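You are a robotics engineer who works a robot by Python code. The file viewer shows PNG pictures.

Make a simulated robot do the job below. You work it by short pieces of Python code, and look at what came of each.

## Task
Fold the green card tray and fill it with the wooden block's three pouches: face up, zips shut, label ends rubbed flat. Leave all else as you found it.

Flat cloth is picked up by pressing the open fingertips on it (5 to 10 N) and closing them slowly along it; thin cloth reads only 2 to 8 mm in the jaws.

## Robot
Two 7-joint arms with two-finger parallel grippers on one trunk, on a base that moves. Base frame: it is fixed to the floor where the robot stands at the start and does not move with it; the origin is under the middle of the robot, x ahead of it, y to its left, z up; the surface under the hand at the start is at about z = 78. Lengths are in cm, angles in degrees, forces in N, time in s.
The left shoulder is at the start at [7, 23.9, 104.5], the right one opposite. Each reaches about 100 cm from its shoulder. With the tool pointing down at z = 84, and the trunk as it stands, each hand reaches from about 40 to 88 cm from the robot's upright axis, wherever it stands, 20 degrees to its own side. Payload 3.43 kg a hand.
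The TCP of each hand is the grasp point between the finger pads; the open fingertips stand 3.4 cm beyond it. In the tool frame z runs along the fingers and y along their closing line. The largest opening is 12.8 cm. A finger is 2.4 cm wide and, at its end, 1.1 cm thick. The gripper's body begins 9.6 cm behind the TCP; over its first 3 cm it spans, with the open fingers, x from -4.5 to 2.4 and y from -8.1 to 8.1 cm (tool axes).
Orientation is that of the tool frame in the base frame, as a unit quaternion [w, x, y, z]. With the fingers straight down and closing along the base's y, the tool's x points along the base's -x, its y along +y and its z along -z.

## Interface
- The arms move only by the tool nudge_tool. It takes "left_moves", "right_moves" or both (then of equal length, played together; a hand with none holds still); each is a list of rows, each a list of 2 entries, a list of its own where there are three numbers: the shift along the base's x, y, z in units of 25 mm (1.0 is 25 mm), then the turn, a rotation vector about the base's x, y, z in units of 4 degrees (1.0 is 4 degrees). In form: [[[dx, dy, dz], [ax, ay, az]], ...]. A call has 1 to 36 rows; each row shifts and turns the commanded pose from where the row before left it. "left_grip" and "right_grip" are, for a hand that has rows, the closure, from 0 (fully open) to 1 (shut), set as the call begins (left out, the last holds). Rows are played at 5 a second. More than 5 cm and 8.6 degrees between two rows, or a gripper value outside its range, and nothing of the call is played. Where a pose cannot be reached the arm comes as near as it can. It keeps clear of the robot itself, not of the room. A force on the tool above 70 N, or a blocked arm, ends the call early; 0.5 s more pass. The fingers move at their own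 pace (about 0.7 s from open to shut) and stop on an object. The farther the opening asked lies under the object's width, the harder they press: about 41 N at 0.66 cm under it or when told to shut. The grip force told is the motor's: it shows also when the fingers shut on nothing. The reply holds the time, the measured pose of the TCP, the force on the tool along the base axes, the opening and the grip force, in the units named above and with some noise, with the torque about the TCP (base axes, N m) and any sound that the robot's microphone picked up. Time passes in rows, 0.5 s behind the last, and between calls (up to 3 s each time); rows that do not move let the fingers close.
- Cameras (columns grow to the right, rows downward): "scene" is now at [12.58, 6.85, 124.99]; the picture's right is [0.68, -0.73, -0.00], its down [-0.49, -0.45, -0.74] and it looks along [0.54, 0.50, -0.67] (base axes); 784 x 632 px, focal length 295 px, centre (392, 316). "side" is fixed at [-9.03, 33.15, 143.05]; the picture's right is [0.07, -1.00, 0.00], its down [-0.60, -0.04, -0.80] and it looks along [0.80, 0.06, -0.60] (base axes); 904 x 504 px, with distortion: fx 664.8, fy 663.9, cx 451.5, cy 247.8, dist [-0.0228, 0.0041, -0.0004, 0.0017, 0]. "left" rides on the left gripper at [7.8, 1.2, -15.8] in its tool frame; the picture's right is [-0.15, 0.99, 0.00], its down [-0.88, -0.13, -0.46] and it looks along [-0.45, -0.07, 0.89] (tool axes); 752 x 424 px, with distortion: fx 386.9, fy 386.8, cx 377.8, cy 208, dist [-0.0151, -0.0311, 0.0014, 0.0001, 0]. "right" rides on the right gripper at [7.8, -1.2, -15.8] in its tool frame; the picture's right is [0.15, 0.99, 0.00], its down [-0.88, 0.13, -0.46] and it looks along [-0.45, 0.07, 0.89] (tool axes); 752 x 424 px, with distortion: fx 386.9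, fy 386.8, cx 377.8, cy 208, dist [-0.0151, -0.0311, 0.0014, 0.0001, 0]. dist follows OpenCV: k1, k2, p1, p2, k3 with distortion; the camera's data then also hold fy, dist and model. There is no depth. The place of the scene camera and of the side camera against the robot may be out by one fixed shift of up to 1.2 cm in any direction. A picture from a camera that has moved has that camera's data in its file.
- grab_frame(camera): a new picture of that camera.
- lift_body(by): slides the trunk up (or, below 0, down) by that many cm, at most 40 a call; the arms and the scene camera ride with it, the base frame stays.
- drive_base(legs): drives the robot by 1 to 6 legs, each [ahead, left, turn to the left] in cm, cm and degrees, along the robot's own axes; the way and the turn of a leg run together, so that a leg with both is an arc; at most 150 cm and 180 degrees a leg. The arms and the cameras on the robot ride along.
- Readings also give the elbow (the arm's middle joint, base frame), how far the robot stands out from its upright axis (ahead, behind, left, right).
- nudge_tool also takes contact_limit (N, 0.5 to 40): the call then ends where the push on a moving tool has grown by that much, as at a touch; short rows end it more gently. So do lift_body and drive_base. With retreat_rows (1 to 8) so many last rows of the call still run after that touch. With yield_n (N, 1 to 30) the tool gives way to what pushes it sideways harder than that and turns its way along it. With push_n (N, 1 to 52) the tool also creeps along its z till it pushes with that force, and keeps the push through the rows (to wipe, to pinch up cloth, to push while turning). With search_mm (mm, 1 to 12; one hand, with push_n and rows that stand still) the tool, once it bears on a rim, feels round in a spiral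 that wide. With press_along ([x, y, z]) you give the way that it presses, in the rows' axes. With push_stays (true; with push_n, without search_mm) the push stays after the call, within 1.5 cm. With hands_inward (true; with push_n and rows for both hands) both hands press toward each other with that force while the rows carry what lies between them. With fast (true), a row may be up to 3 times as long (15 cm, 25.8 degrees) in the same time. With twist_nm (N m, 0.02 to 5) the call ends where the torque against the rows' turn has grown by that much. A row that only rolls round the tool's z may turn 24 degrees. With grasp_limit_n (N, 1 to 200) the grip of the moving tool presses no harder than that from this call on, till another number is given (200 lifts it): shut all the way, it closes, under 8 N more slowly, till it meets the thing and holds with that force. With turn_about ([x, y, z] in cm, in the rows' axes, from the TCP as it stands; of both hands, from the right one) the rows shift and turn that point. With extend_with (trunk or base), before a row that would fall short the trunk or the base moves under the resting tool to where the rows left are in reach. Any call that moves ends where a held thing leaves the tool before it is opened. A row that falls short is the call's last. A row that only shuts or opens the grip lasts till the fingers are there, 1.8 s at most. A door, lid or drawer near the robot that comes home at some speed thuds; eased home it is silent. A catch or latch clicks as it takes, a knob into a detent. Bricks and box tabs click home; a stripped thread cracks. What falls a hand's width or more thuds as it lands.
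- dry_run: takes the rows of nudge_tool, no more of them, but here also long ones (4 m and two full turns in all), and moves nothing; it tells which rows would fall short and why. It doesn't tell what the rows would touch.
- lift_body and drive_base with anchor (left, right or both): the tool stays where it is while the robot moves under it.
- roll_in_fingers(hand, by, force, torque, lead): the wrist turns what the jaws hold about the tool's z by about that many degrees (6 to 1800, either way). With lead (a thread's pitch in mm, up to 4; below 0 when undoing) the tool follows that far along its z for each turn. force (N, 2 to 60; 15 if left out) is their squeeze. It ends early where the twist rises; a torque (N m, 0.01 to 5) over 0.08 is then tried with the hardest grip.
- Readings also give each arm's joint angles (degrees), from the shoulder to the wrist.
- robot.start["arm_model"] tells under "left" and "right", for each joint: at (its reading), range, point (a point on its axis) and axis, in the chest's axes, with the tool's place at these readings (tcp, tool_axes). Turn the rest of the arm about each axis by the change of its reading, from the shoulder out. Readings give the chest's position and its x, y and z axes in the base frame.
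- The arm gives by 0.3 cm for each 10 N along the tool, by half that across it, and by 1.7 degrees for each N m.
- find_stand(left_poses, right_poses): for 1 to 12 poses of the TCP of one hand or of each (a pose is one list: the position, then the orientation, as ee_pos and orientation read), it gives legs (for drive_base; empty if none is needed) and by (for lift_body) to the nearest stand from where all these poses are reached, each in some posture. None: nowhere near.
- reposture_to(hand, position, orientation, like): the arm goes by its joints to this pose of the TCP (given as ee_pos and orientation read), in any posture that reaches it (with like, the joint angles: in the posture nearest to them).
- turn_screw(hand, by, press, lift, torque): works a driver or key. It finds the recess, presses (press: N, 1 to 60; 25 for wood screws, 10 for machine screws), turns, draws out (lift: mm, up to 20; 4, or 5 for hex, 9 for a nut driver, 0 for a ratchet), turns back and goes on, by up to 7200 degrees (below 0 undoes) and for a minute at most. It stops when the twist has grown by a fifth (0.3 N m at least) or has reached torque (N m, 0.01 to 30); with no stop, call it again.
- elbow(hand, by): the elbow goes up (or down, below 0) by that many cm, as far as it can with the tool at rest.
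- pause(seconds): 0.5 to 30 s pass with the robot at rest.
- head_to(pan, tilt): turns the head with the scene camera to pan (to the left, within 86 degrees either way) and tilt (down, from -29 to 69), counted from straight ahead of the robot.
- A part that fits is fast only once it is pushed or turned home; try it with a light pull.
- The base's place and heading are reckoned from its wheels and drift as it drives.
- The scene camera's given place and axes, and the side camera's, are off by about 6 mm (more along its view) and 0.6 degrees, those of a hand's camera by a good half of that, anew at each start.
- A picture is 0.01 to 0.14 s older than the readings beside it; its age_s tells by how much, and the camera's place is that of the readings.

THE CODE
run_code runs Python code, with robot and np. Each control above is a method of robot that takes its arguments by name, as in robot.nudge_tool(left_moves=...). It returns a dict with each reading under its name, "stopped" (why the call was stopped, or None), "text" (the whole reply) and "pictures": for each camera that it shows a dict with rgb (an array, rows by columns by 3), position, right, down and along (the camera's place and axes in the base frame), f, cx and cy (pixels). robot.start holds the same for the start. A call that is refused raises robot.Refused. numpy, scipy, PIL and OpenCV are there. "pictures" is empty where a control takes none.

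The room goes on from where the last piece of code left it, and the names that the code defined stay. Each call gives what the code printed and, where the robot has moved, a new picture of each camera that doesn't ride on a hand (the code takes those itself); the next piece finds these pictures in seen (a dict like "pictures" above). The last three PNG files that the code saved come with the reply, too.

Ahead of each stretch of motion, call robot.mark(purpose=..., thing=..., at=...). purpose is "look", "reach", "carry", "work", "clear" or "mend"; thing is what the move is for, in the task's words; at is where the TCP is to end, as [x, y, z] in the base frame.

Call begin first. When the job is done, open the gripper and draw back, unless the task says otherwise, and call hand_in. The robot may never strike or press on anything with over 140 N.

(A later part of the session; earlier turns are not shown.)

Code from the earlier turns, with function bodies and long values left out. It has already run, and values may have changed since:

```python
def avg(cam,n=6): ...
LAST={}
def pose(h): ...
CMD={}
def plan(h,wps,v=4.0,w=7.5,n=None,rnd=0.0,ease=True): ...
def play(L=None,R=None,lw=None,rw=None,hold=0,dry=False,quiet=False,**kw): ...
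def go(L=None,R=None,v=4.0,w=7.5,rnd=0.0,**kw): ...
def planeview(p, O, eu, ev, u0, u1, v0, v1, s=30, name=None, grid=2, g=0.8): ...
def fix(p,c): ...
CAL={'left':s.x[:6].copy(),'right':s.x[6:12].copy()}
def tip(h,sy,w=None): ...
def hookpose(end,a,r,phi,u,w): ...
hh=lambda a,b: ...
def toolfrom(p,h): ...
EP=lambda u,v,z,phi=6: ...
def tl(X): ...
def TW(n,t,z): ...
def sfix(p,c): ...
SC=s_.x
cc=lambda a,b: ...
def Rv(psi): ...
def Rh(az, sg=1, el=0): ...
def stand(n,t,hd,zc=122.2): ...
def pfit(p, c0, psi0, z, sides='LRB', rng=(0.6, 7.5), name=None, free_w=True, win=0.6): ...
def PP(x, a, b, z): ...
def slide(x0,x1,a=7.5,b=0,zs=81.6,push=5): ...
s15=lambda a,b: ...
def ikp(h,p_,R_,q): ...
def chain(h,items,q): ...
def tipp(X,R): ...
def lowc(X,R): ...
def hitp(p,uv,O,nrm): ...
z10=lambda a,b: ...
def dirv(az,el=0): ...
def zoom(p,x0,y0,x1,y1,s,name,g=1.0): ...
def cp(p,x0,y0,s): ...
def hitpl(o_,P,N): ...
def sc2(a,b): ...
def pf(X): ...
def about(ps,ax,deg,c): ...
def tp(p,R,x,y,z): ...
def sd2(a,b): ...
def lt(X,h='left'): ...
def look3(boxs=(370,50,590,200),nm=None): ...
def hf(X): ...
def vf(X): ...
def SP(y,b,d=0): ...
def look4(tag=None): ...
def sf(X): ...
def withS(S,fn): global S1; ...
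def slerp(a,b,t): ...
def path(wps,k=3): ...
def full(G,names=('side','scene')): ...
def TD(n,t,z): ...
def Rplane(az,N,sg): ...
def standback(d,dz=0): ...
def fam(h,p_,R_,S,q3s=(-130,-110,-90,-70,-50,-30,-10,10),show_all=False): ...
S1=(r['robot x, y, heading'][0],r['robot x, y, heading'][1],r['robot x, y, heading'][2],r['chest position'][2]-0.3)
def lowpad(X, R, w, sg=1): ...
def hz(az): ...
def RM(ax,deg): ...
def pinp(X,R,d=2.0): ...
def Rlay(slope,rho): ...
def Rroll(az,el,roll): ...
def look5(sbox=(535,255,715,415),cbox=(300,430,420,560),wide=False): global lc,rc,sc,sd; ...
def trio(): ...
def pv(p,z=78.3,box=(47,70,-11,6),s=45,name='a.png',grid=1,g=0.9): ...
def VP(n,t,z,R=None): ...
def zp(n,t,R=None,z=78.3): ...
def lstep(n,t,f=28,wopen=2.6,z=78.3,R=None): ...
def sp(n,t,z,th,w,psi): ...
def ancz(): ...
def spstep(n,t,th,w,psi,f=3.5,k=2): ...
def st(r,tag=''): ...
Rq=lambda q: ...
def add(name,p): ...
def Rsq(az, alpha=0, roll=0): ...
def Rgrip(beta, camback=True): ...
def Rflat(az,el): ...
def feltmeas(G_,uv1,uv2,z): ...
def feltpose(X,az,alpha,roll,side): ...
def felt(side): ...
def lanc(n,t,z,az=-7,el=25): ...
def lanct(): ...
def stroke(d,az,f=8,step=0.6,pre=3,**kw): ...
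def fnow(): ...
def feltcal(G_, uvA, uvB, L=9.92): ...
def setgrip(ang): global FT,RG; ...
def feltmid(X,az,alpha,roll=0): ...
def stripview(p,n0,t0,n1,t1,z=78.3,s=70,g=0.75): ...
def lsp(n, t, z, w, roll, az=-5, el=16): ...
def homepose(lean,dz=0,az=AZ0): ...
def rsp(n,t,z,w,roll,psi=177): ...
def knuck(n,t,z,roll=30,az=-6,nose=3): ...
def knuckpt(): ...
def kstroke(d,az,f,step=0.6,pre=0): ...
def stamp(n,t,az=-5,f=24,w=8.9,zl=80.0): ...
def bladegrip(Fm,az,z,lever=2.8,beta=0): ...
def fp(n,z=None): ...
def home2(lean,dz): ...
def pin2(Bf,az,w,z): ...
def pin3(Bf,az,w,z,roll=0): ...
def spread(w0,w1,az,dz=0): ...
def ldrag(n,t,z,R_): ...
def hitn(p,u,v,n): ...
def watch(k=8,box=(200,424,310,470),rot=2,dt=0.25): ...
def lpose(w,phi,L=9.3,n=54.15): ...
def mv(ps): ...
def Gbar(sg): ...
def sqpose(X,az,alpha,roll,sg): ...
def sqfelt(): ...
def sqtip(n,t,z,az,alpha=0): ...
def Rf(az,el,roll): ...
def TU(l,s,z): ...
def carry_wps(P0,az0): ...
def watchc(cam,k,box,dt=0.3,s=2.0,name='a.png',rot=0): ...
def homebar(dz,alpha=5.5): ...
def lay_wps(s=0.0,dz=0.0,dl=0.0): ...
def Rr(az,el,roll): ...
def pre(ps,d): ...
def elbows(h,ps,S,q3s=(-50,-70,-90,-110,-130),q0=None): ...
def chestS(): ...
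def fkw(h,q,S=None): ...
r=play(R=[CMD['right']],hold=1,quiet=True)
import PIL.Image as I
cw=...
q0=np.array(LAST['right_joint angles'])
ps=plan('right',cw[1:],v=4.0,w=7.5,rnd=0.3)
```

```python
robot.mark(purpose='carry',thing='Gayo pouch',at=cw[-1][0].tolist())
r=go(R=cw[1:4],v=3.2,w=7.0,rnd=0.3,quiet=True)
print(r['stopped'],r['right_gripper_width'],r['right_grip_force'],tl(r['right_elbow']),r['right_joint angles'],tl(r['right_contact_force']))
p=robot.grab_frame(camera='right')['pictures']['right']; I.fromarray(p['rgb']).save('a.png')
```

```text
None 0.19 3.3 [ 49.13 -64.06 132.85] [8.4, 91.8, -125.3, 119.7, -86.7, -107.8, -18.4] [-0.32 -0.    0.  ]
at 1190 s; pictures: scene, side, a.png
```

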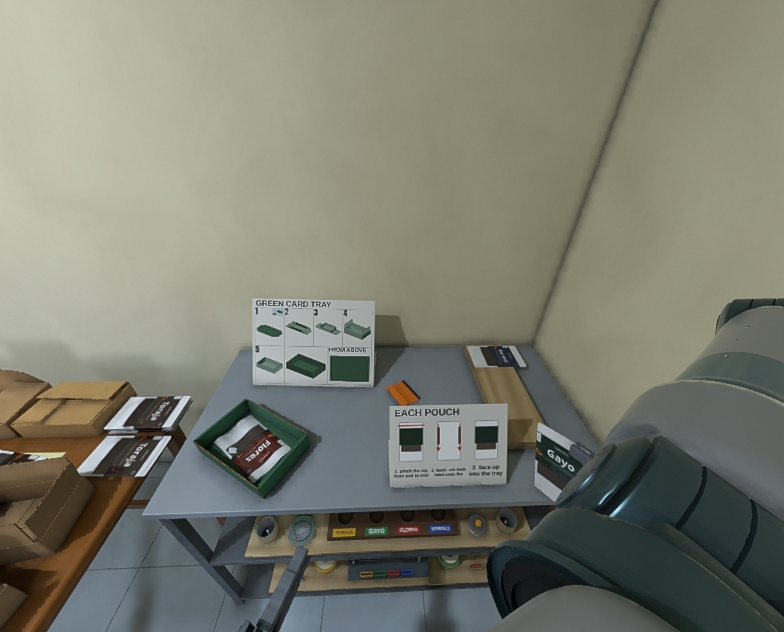

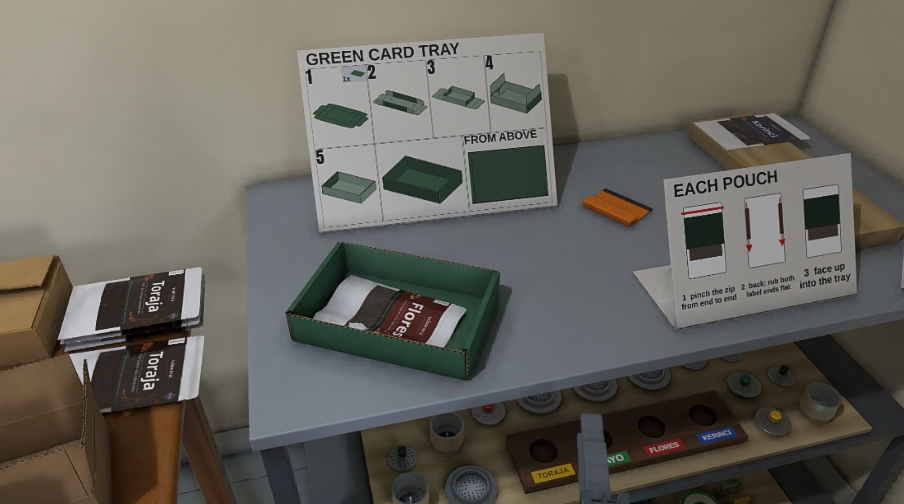

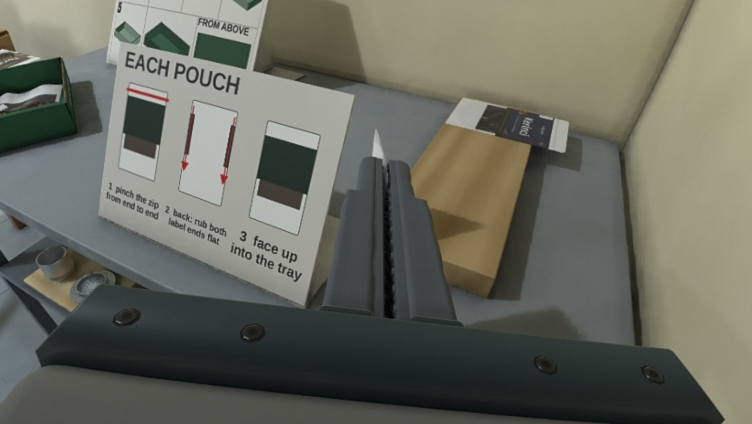

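```python
r=go(R=cw[4:7],v=3.5,w=7.0,rnd=0.3,quiet=True)
print(r['stopped'],r['right_gripper_width'],r['right_grip_force'],tl(r['right_elbow']),r['right_joint angles'],tl(r['right_contact_force']))
p=robot.grab_frame(camera='left')['pictures']['left']; I.fromarray(p['rgb']).save('a.png')
```

```text
None 0.19 3.7 [ 55.52 -56.88 122.41] [34.9, 75.0, -101.0, 120.2, -112.6, -46.9, -40.4] [ 0.64 -0.31 -0.1 ]
at 1194 s; pictures: scene, side, a.png
```

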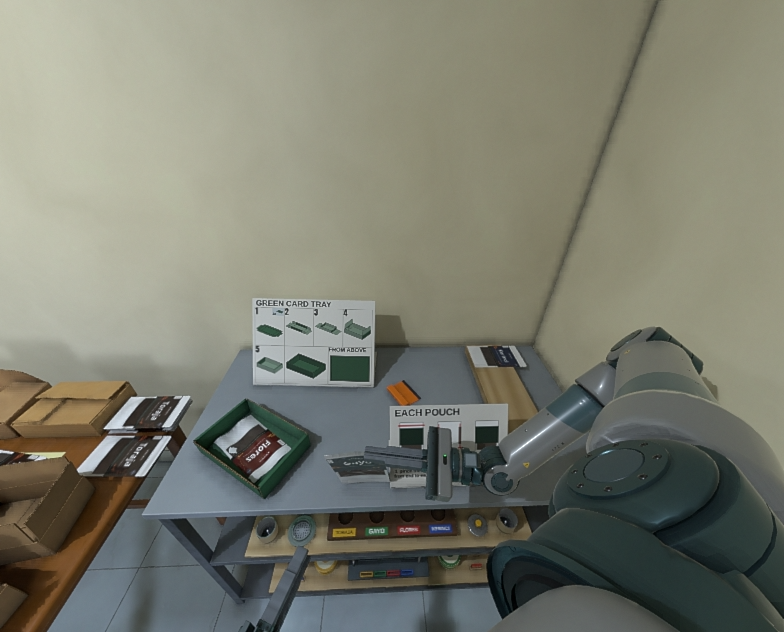

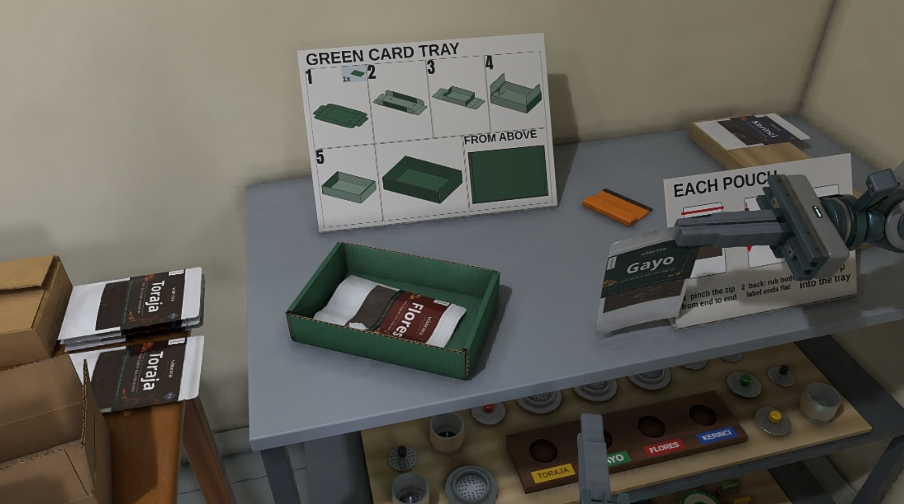

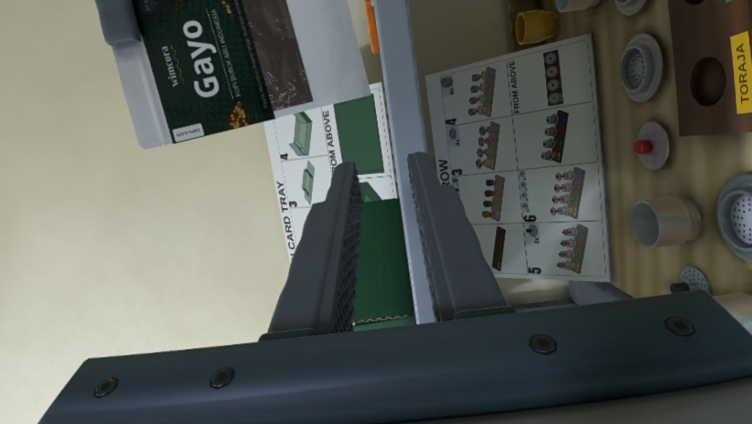

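```python
pS=sfix(avg('side'),SC); pL=fix(avg('left'),CAL['left']) if 'left' in CAL else None
P,R_=pose('right'); T=P+R_[:,2]*3.4
planeview(pS,T,R_[:,0],R_[:,2],-22,4,-8,12,s=30,name='a.png',grid=2)
planeview(pL,T,R_[:,0],R_[:,2],-22,4,-8,12,s=30,name='b.png',grid=2)
```

```text
at 1194 s; pictures: a.png, b.png
```

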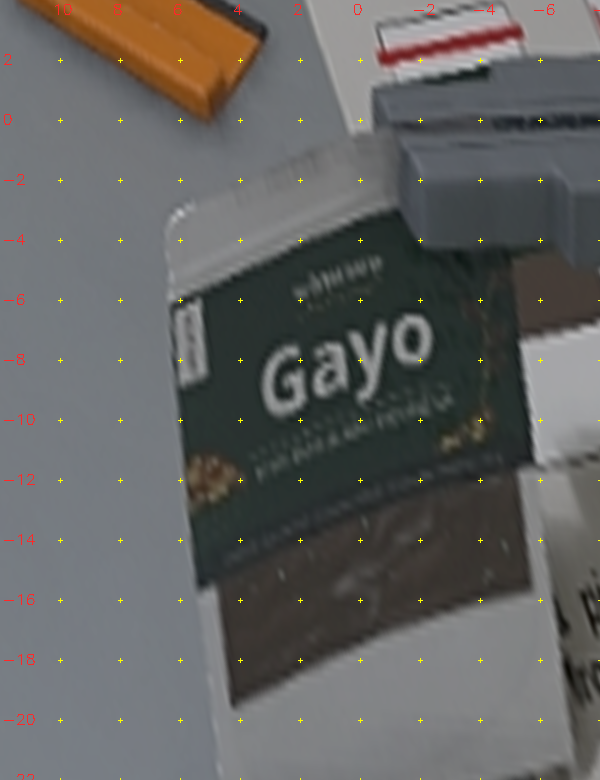

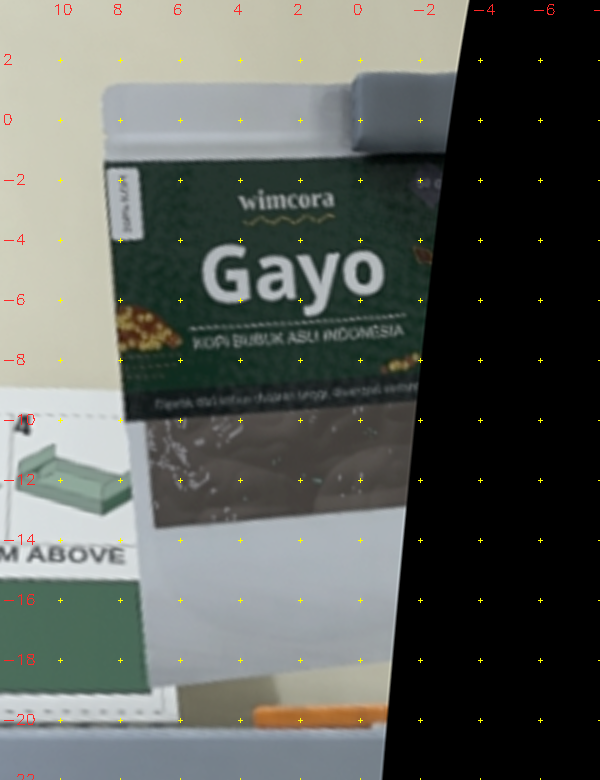

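```python
lw_=[tipp(TW(57.3,-5,96.3),Rr(82,0,125)),tipp(TW(55,-4.2,91),Rr(83,0,146)),tipp(TW(51.3,-4,84),Rr(84.5,0,166)),tipp(TW(50.55,-4,78.4),Rr(85,0,180))]
robot.mark(purpose='carry',thing='Gayo pouch',at=lw_[-1][0].tolist())
r=go(R=lw_,v=2.2,w=6.5,rnd=0.3,quiet=True)
print(r['stopped'],r['right_gripper_width'],r['right_grip_force'],tl(r['right_contact_force']),tl(tip('right',1)),tl(tip('right',-1)))
pS=sfix(avg('side',4),SC); pv(pS,box=(44,74,-16,12),s=28,name='a.png',grid=2)
pL=fix(avg('left',4),CAL['left']); I.fromarray(np.rot90(pL['rgb'],-1)).resize((636,1128)).save('b.png')
pR=fix(avg('right',4),CAL['right']); I.fromarray(np.rot90(pR['rgb'],1)).resize((636,1128)).save('c.png')
```

```text
None 0.19 3.5 [-0.03  0.22 -0.1 ] [50.57 -4.12 78.51] [50.57 -4.12 78.32]
at 1197 s; pictures: scene, side, a.png, b.png, c.png
```

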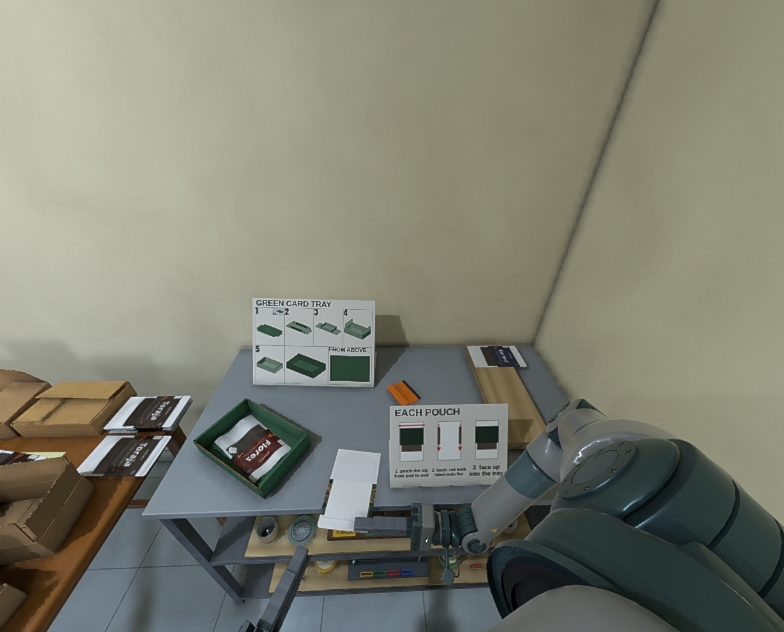

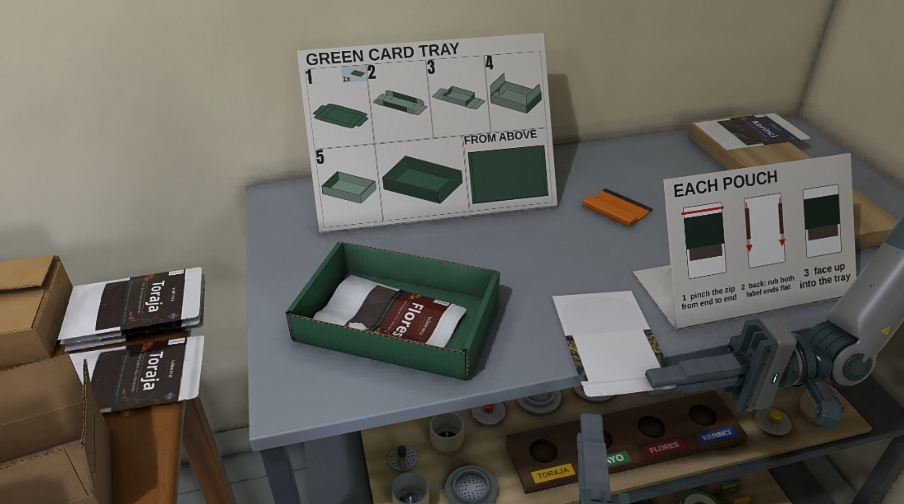

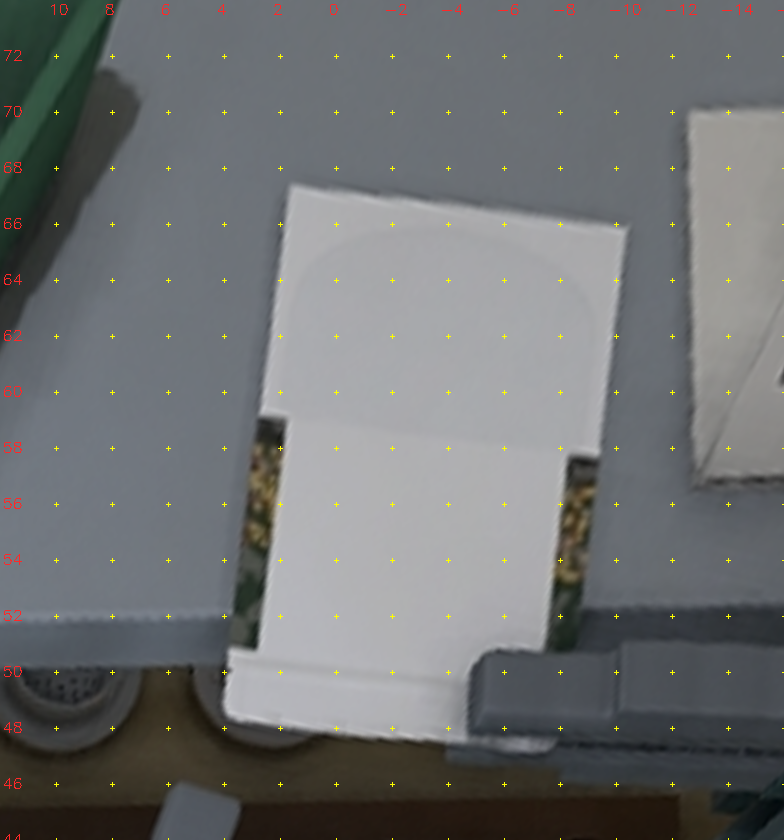

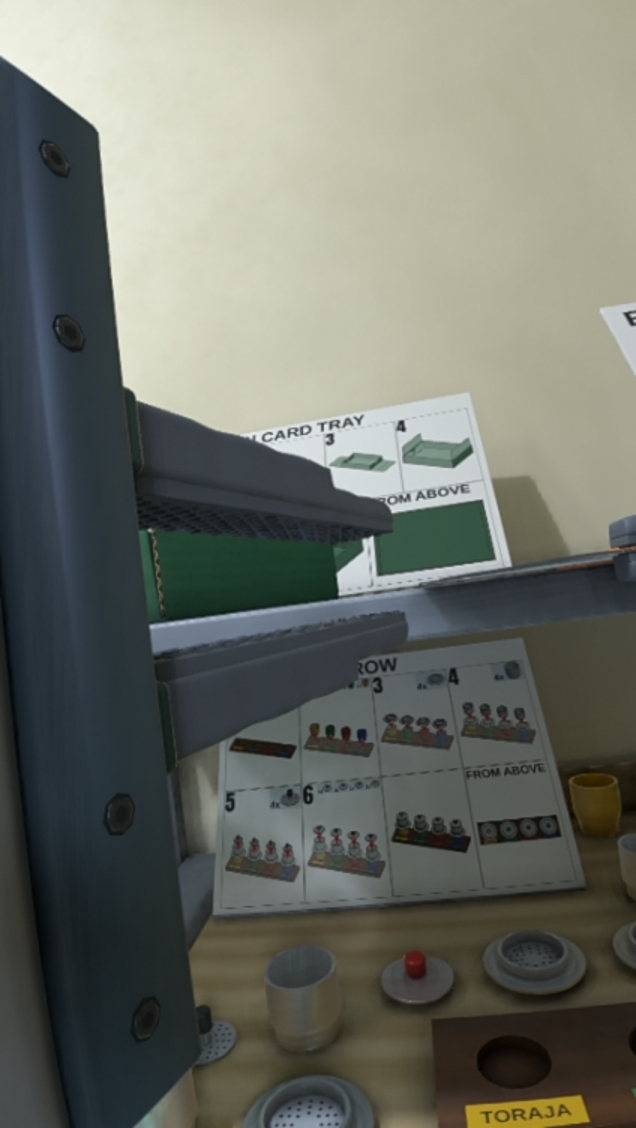

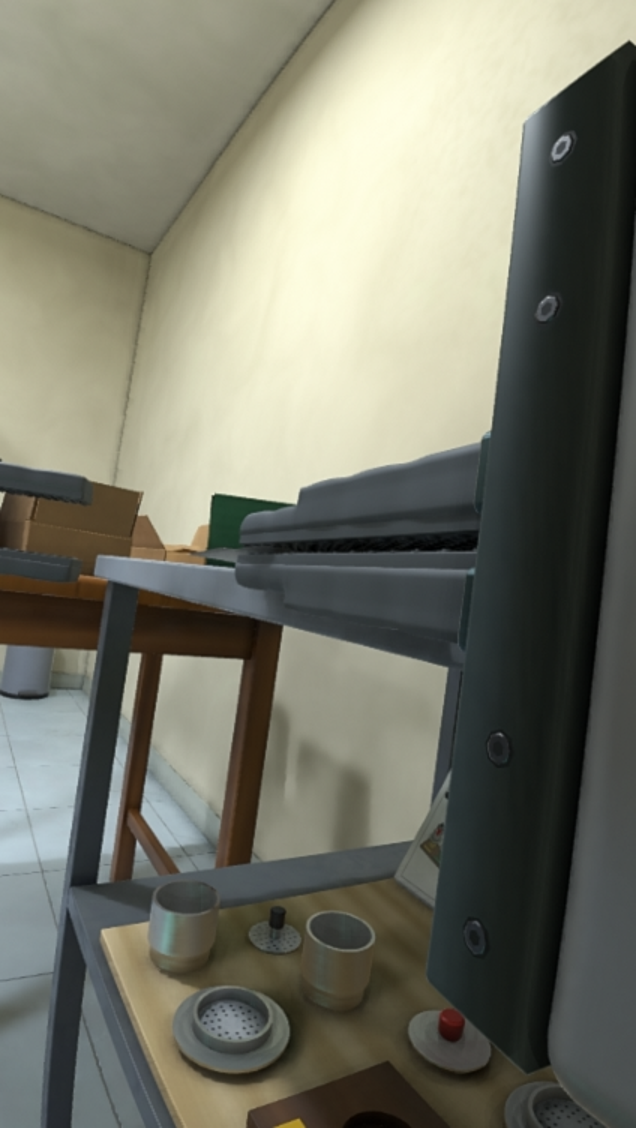

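```python
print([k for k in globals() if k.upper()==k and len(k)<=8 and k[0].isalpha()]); print(SC, CAL)
pS0=avg('side',12); pC=sfix(avg('scene',12),SC)
GB_side,GB_scene=pS0,pC
a=pv(pS0,box=(46,72,-14,8),s=32,name=None,grid=2); b=pv(pC,box=(46,72,-14,8),s=32,name=None,grid=2)
I.fromarray(np.hstack([a,b])).save('a.png')
zoom(pS0,540,280,690,410,8,'b.png',0.8)
zoom(pL,370,0,430,200,6,'c.png',0.8)
```

```text
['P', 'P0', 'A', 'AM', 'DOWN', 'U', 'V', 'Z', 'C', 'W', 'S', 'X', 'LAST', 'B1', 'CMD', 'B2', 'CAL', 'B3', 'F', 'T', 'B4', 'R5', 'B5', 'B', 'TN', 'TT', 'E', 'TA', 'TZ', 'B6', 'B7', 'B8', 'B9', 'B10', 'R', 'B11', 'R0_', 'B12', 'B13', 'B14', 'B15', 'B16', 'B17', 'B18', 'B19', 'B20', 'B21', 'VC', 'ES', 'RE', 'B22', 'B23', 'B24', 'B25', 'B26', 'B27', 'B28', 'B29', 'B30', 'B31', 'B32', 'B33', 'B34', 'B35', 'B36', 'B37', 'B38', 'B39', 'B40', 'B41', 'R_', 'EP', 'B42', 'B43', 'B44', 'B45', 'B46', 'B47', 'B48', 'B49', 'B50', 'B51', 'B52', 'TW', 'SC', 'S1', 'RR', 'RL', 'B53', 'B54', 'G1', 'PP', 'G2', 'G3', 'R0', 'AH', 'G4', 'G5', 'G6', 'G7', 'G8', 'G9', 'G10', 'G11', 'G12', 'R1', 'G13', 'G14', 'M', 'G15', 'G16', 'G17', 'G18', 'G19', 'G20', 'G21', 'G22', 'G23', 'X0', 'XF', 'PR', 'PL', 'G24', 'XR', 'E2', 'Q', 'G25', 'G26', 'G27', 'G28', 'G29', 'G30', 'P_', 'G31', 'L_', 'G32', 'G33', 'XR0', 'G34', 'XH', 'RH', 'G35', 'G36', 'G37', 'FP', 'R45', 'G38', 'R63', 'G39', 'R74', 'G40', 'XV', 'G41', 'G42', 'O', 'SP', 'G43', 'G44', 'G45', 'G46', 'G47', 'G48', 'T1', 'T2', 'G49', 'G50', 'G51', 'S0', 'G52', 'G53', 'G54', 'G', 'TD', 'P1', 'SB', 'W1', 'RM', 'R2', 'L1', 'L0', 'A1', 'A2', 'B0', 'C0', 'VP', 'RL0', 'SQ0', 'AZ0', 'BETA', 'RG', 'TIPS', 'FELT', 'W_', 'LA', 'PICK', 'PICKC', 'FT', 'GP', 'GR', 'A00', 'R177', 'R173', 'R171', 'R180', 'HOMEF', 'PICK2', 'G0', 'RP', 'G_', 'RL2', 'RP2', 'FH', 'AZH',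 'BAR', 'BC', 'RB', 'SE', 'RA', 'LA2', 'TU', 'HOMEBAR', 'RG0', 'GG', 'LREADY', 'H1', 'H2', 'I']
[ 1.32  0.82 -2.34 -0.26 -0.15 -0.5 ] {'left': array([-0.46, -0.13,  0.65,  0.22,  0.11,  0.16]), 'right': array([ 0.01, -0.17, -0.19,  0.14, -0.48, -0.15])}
at 1197 s; pictures: a.png, b.png, c.png
```

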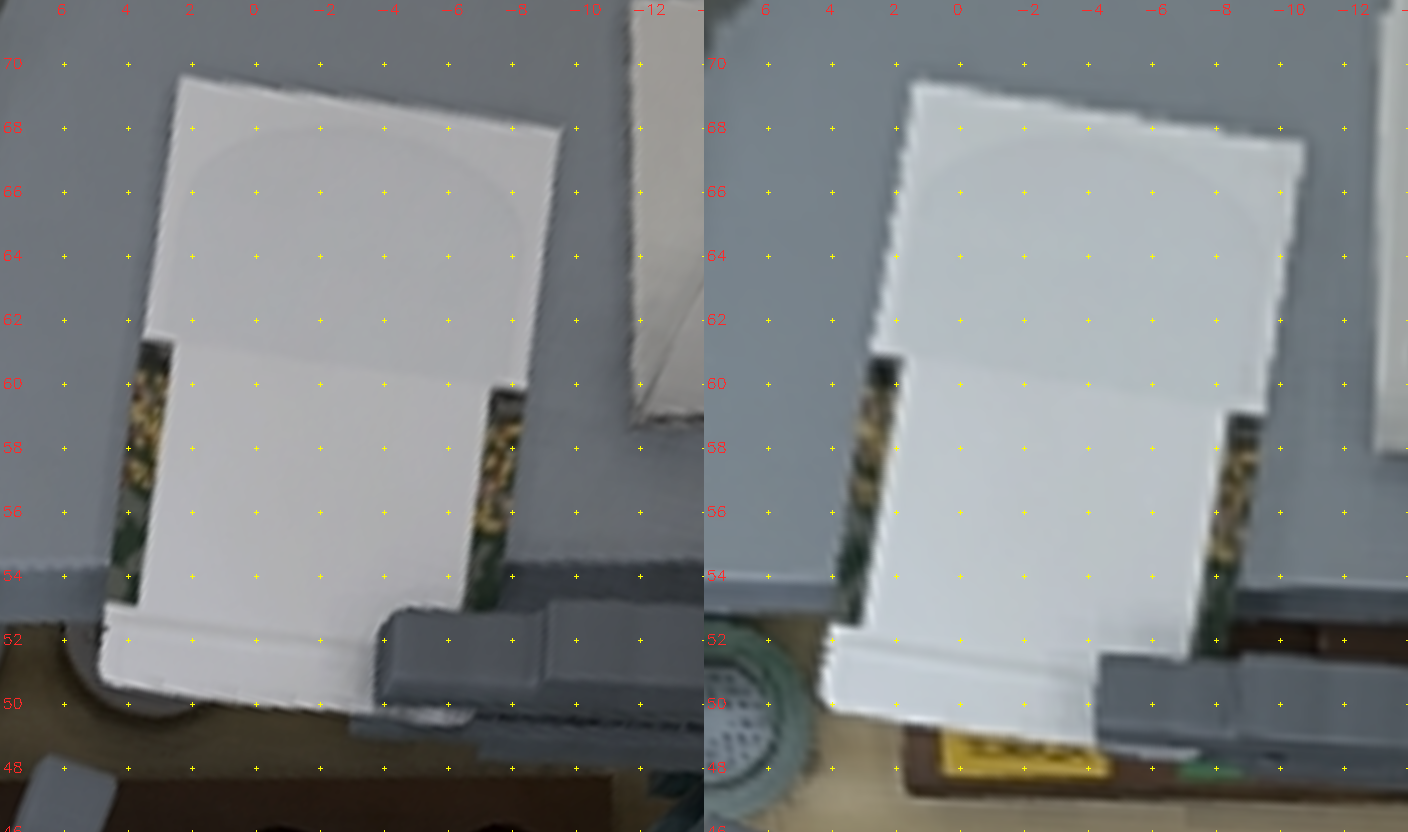

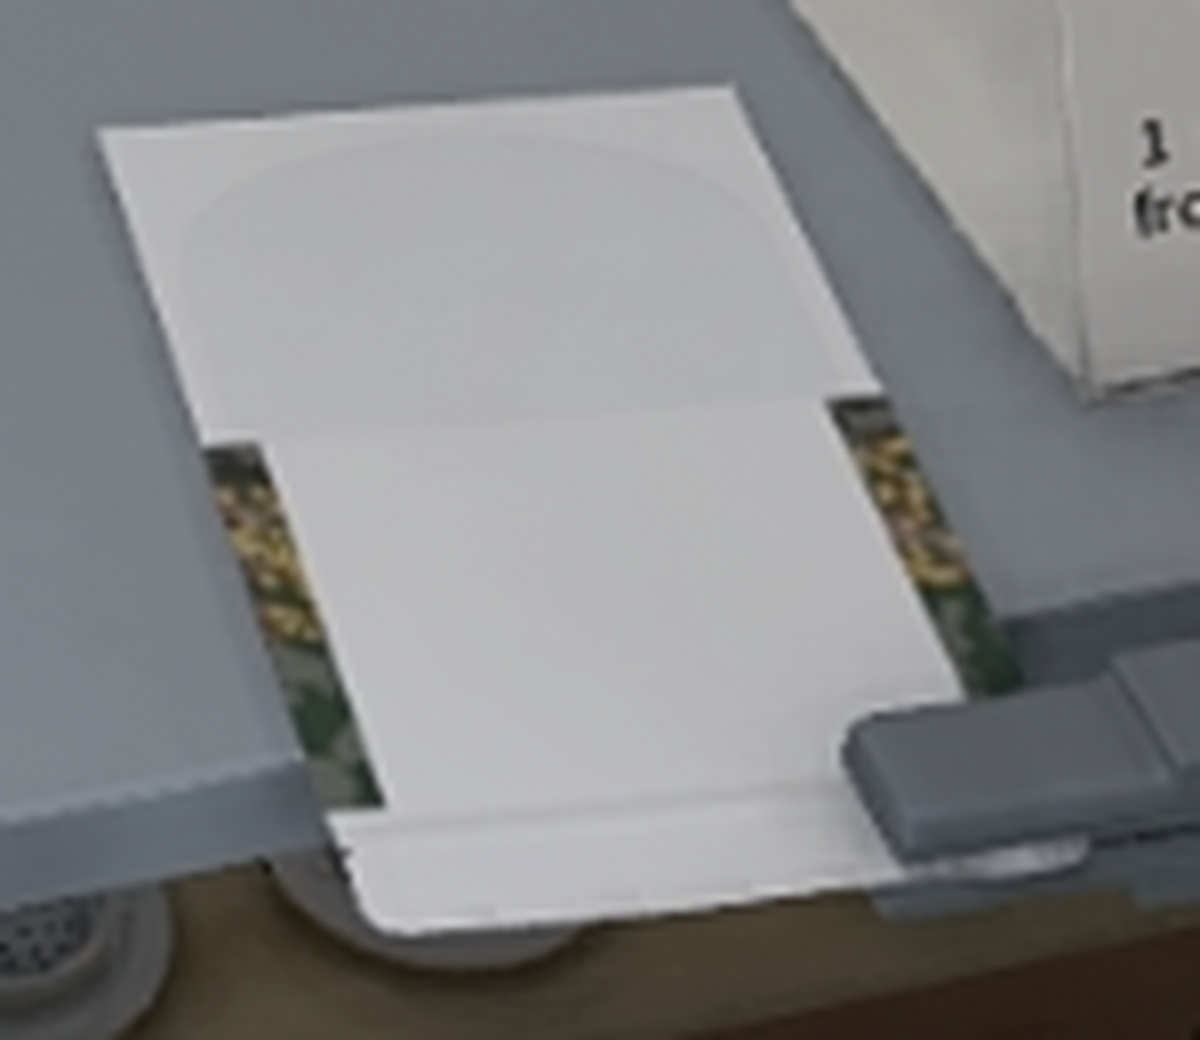

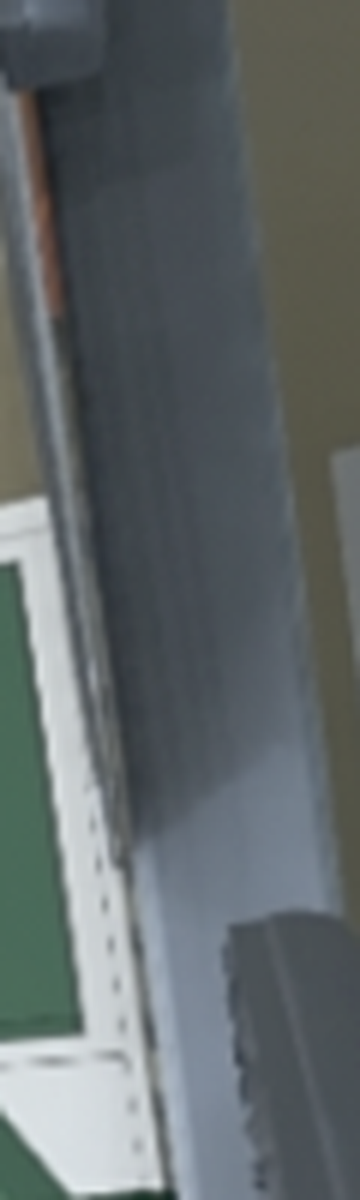

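```python
PB=np.array([50.35,4.4]); YAW=-7.5
def PF(a,b,z=78.35): return TW(PB[0],PB[1],z)+hz(YAW)*b+hz(YAW-90)*a
def zp(a,b=2.8,z=78.35,yaw=None): return tipp(PF(a,b,z),Rh(YAW if yaw is None else yaw,-1))
def shut(h='left',lim=28,k=1):
    kw={'L':[CMD[h]]*k,'lw':0} if h=='left' else {'R':[CMD[h]]*k,'rw':0}
    r=play(quiet=True,grasp_limit_n=lim,**kw); return r
robot.mark(purpose='reach',thing='zip of the Gayo pouch',at=zp(1.1)[0].tolist())
r=go(L=[zp(0.9,-1.0,78.45),zp(1.1)],v=2.5,w=6,rnd=0.3,lw=2.0,quiet=True); st(r); print(tl(tip('left',1)),tl(tip('left',-1)))
robot.mark(purpose='work',thing='zip of the Gayo pouch',at=zp(5.9)[0].tolist())
r=shut(); st(r); print([l for l in r['text'].split('\n') if 'ound' in l or 'heard' in l])
p=robot.grab_frame(camera='left')['pictures']['left']; I.fromarray(np.rot90(p['rgb'],-1)[200:480]).resize((1272,840)).save('a.png')
```

```text
1198.8 L w 1.98 g 0.0 F [-0.22  0.28  0.6 ] | R F [-1.04  0.02  0.8 ] T [-0.01  0.01 -0.01] [50.56 -4.11 78.3 ] [50.56 -4.11 78.49] None
[52.95  2.92 77.57] [52.95  2.92 79.55]
 1199.6 L w 0.18 g 24.7 F [-0.16  0.16 -0.5 ] | R F [-0.26  0.19 -0.3 ] T [0. 0. 0.] [50.58 -4.12 78.3 ] [50.58 -4.12 78.49] None
[]
at 1200 s; pictures: scene, side, a.png
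```

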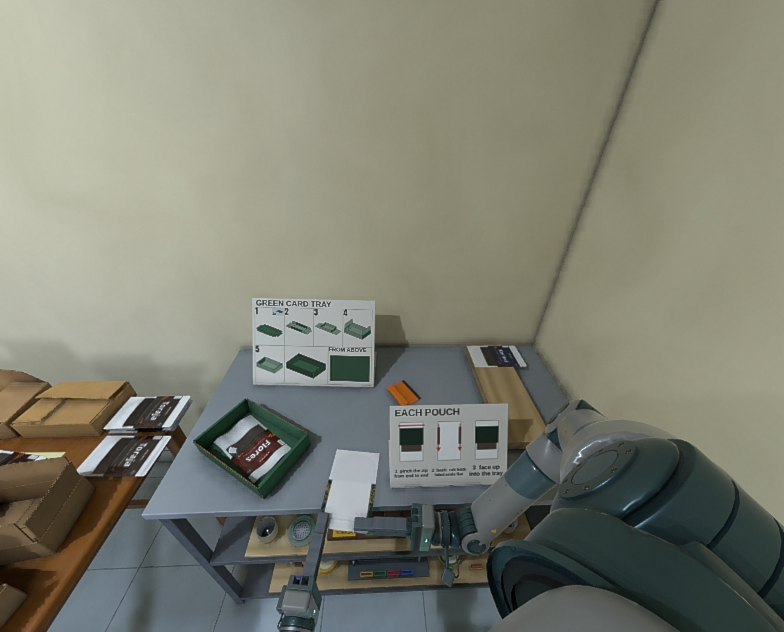

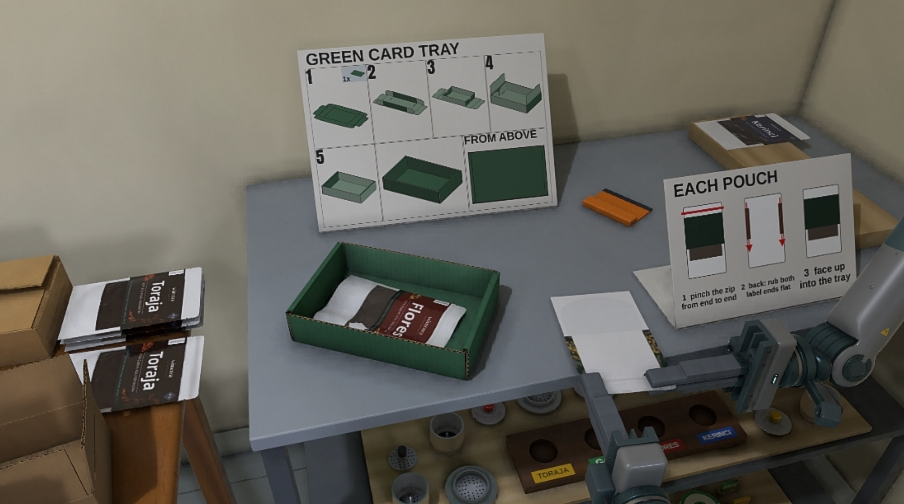

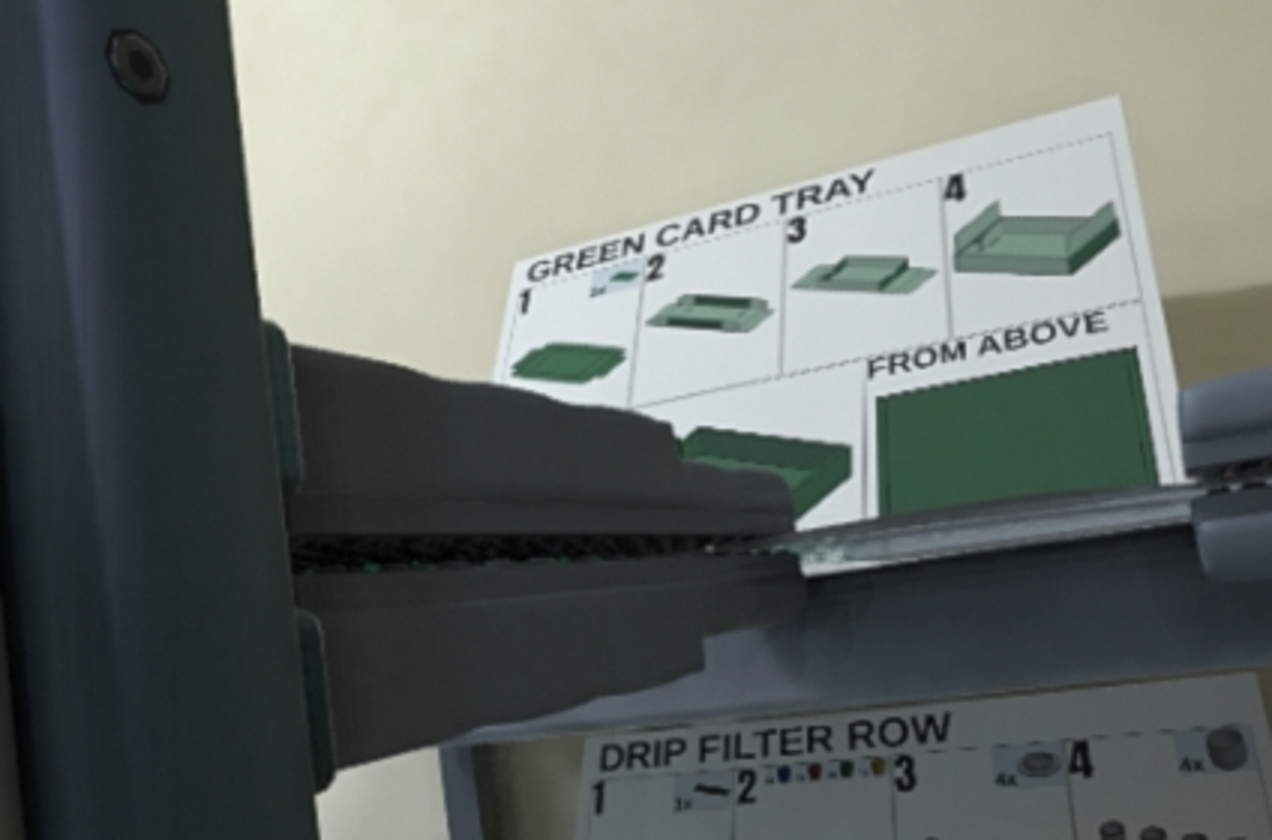

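```python
pS1=robot.grab_frame(camera='side')['pictures']['side']; pC1=sfix(robot.grab_frame(camera='scene')['pictures']['scene'],SC)
def step(a,b=2.8,z=78.35):
    c=CMD['left']; e=zp(a,b,z)
    r=play(L=[c,slerp(c,e,0.5),e],lw=1.3,quiet=True); w0=r['left_gripper_width']
    r=shut(); print(a,w0,end=' '); st(r); return r
step(3.5); step(5.9)
pS2=robot.grab_frame(camera='side')['pictures']['side']; pC2=sfix(robot.grab_frame(camera='scene')['pictures']['scene'],SC)
I.fromarray(np.vstack([np.hstack([pv(p,box=(46,72,-14,8),s=22,name=None,grid=2) for p in pp]) for pp in ((pS1,pC1),(pS2,pC2))])).save('a.png')
```

```text
3.5 1.28  1202.4 L w 0.14 g 23.9 F [-0.4  -0.61 -0.3 ] | R F [ 0.34  0.41 -0.7 ] T [ 0.02 -0.02  0.01] [50.57 -4.11 78.3 ] [50.57 -4.11 78.49] None
5.9 1.36  1204.8 L w 0.17 g 40.8 F [-0.26  0.5  -0.7 ] | R F [ 0.13 -0.25  0.2 ] T [ 0.01 -0.01  0.02] [50.58 -4.11 78.3 ] [50.58 -4.11 78.49] None
at 1205 s; pictures: scene, side, a.png
```

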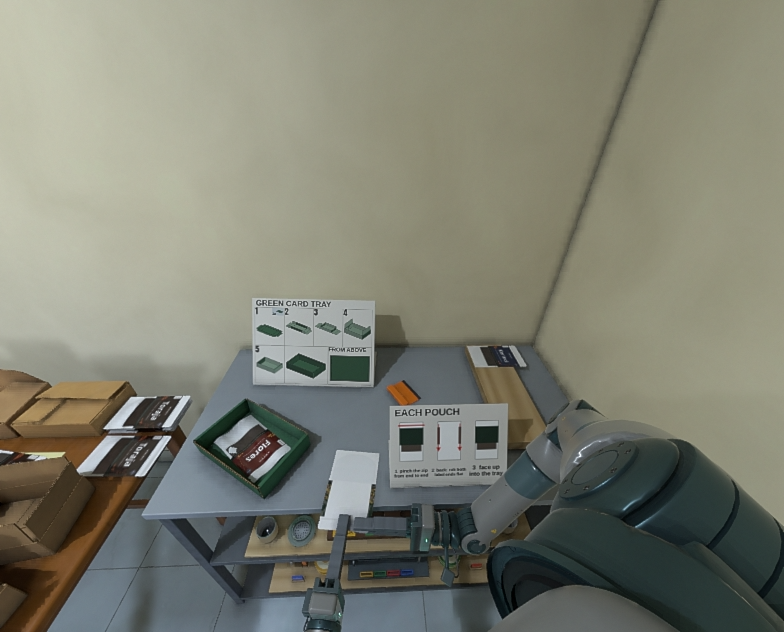

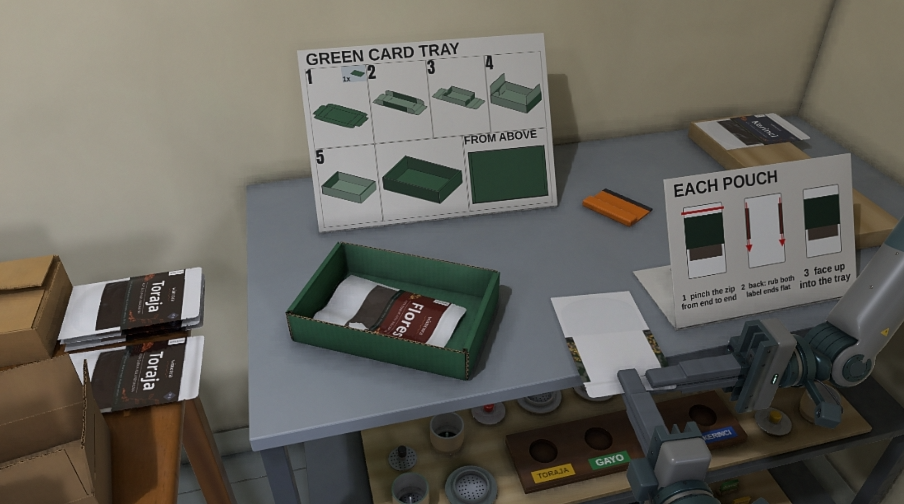

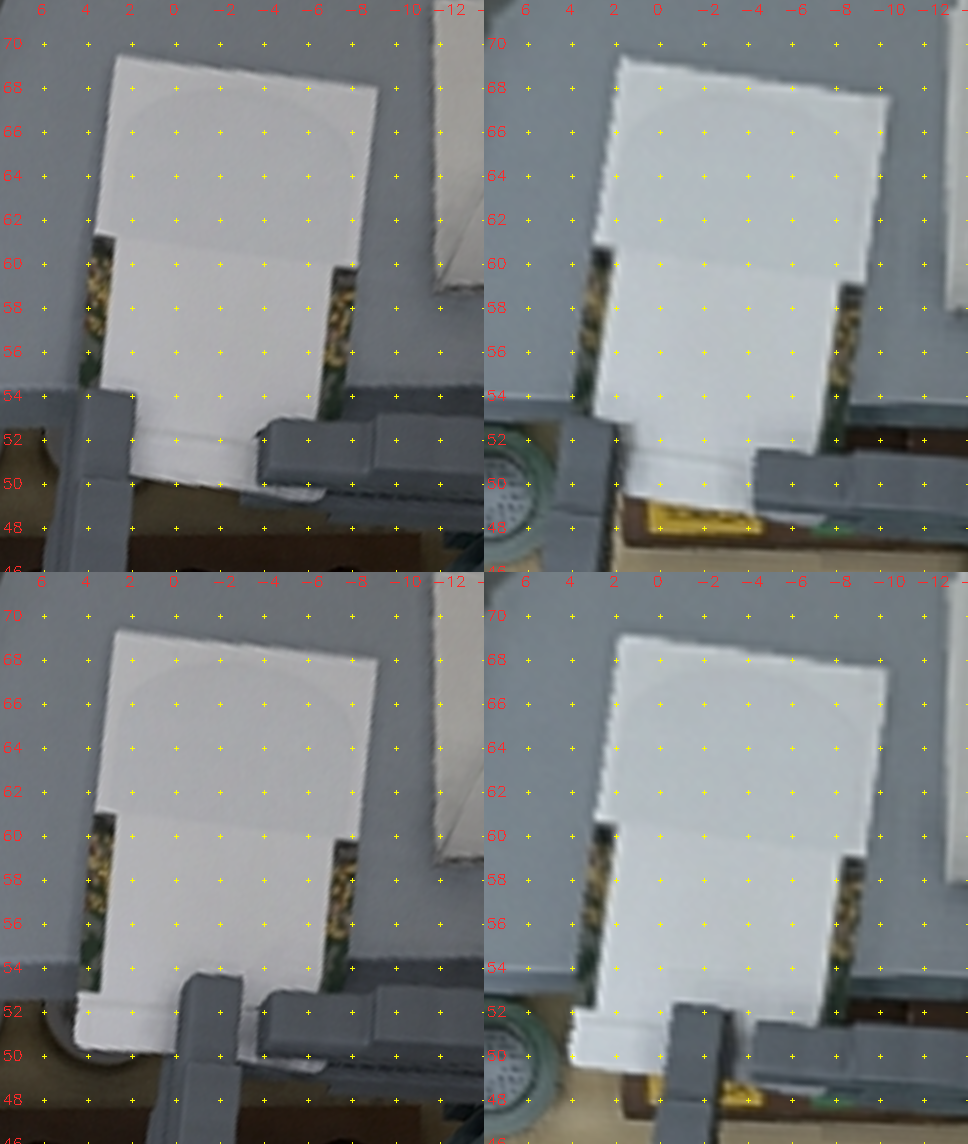

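```python
c=CMD['right']
e=tipp(TW(47.6,-9.5,78.6),Rr(85,0,180))
robot.mark(purpose='clear',thing='Gayo pouch',at=e[0].tolist())
r=play(R=[c,c,slerp(c,e,0.25),slerp(c,e,0.7),e],rw=2.2,quiet=True); st(r)
PB=np.array([50.15,4.35]); YAW=-6.3
robot.mark(purpose='work',thing='zip of the Gayo pouch',at=zp(10.8)[0].tolist())
step(8.3); step(10.8)
r=play(L=[CMD['left']],lw=1.6,quiet=True); st(r)
pS2=avg('side',3); pC2=sfix(avg('scene',3),SC)
I.fromarray(np.hstack([pv(p,box=(46,72,-14,8),s=28,name=None,grid=2) for p in (pS2,pC2)])).save('a.png')
p=avg('left',3); I.fromarray(np.rot90(p['rgb'],-1)[280:460]).resize((1272,540),I.LANCZOS).save('b.png')
p=avg('right',3); I.fromarray(np.rot90(p['rgb'],1)[280:460]).resize((1272,540),I.LANCZOS).save('c.png')
```

```text
1206.5 L w 0.17 g 25.3 F [-0.51  0.37  0.8 ] | R F [0.37 0.51 0.2 ] T [ 0.01 -0.03 -0.01] [47.4  -9.67 77.46] [47.4  -9.66 79.65] None
8.3 1.28  1209.1 L w 0.17 g 25.9 F [-0.89  0.5  -0.2 ] | R F [-0.31 -0.32 -0.3 ] T [ 0.02  0.03 -0.03] [47.39 -9.64 77.45] [47.39 -9.63 79.64] None
10.8 1.26  1211.8 L w 0.13 g 25.9 F [1.04 0.3  0.5 ] | R F [ 0.35 -0.22 -0.2 ] T [-0.01  0.04  0.  ] [47.39 -9.64 77.45] [47.39 -9.63 79.64] None
 1212.4 L w 1.67 g 0.1 F [-1.29 -0.43  0.6 ] | R F [ 0.01 -0.95  0.1 ] T [-0.01  0.01  0.  ] [47.39 -9.65 77.45] [47.39 -9.64 79.64] None
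at 1212 s; pictures: scene, side, a.png, b.png, c.png
```

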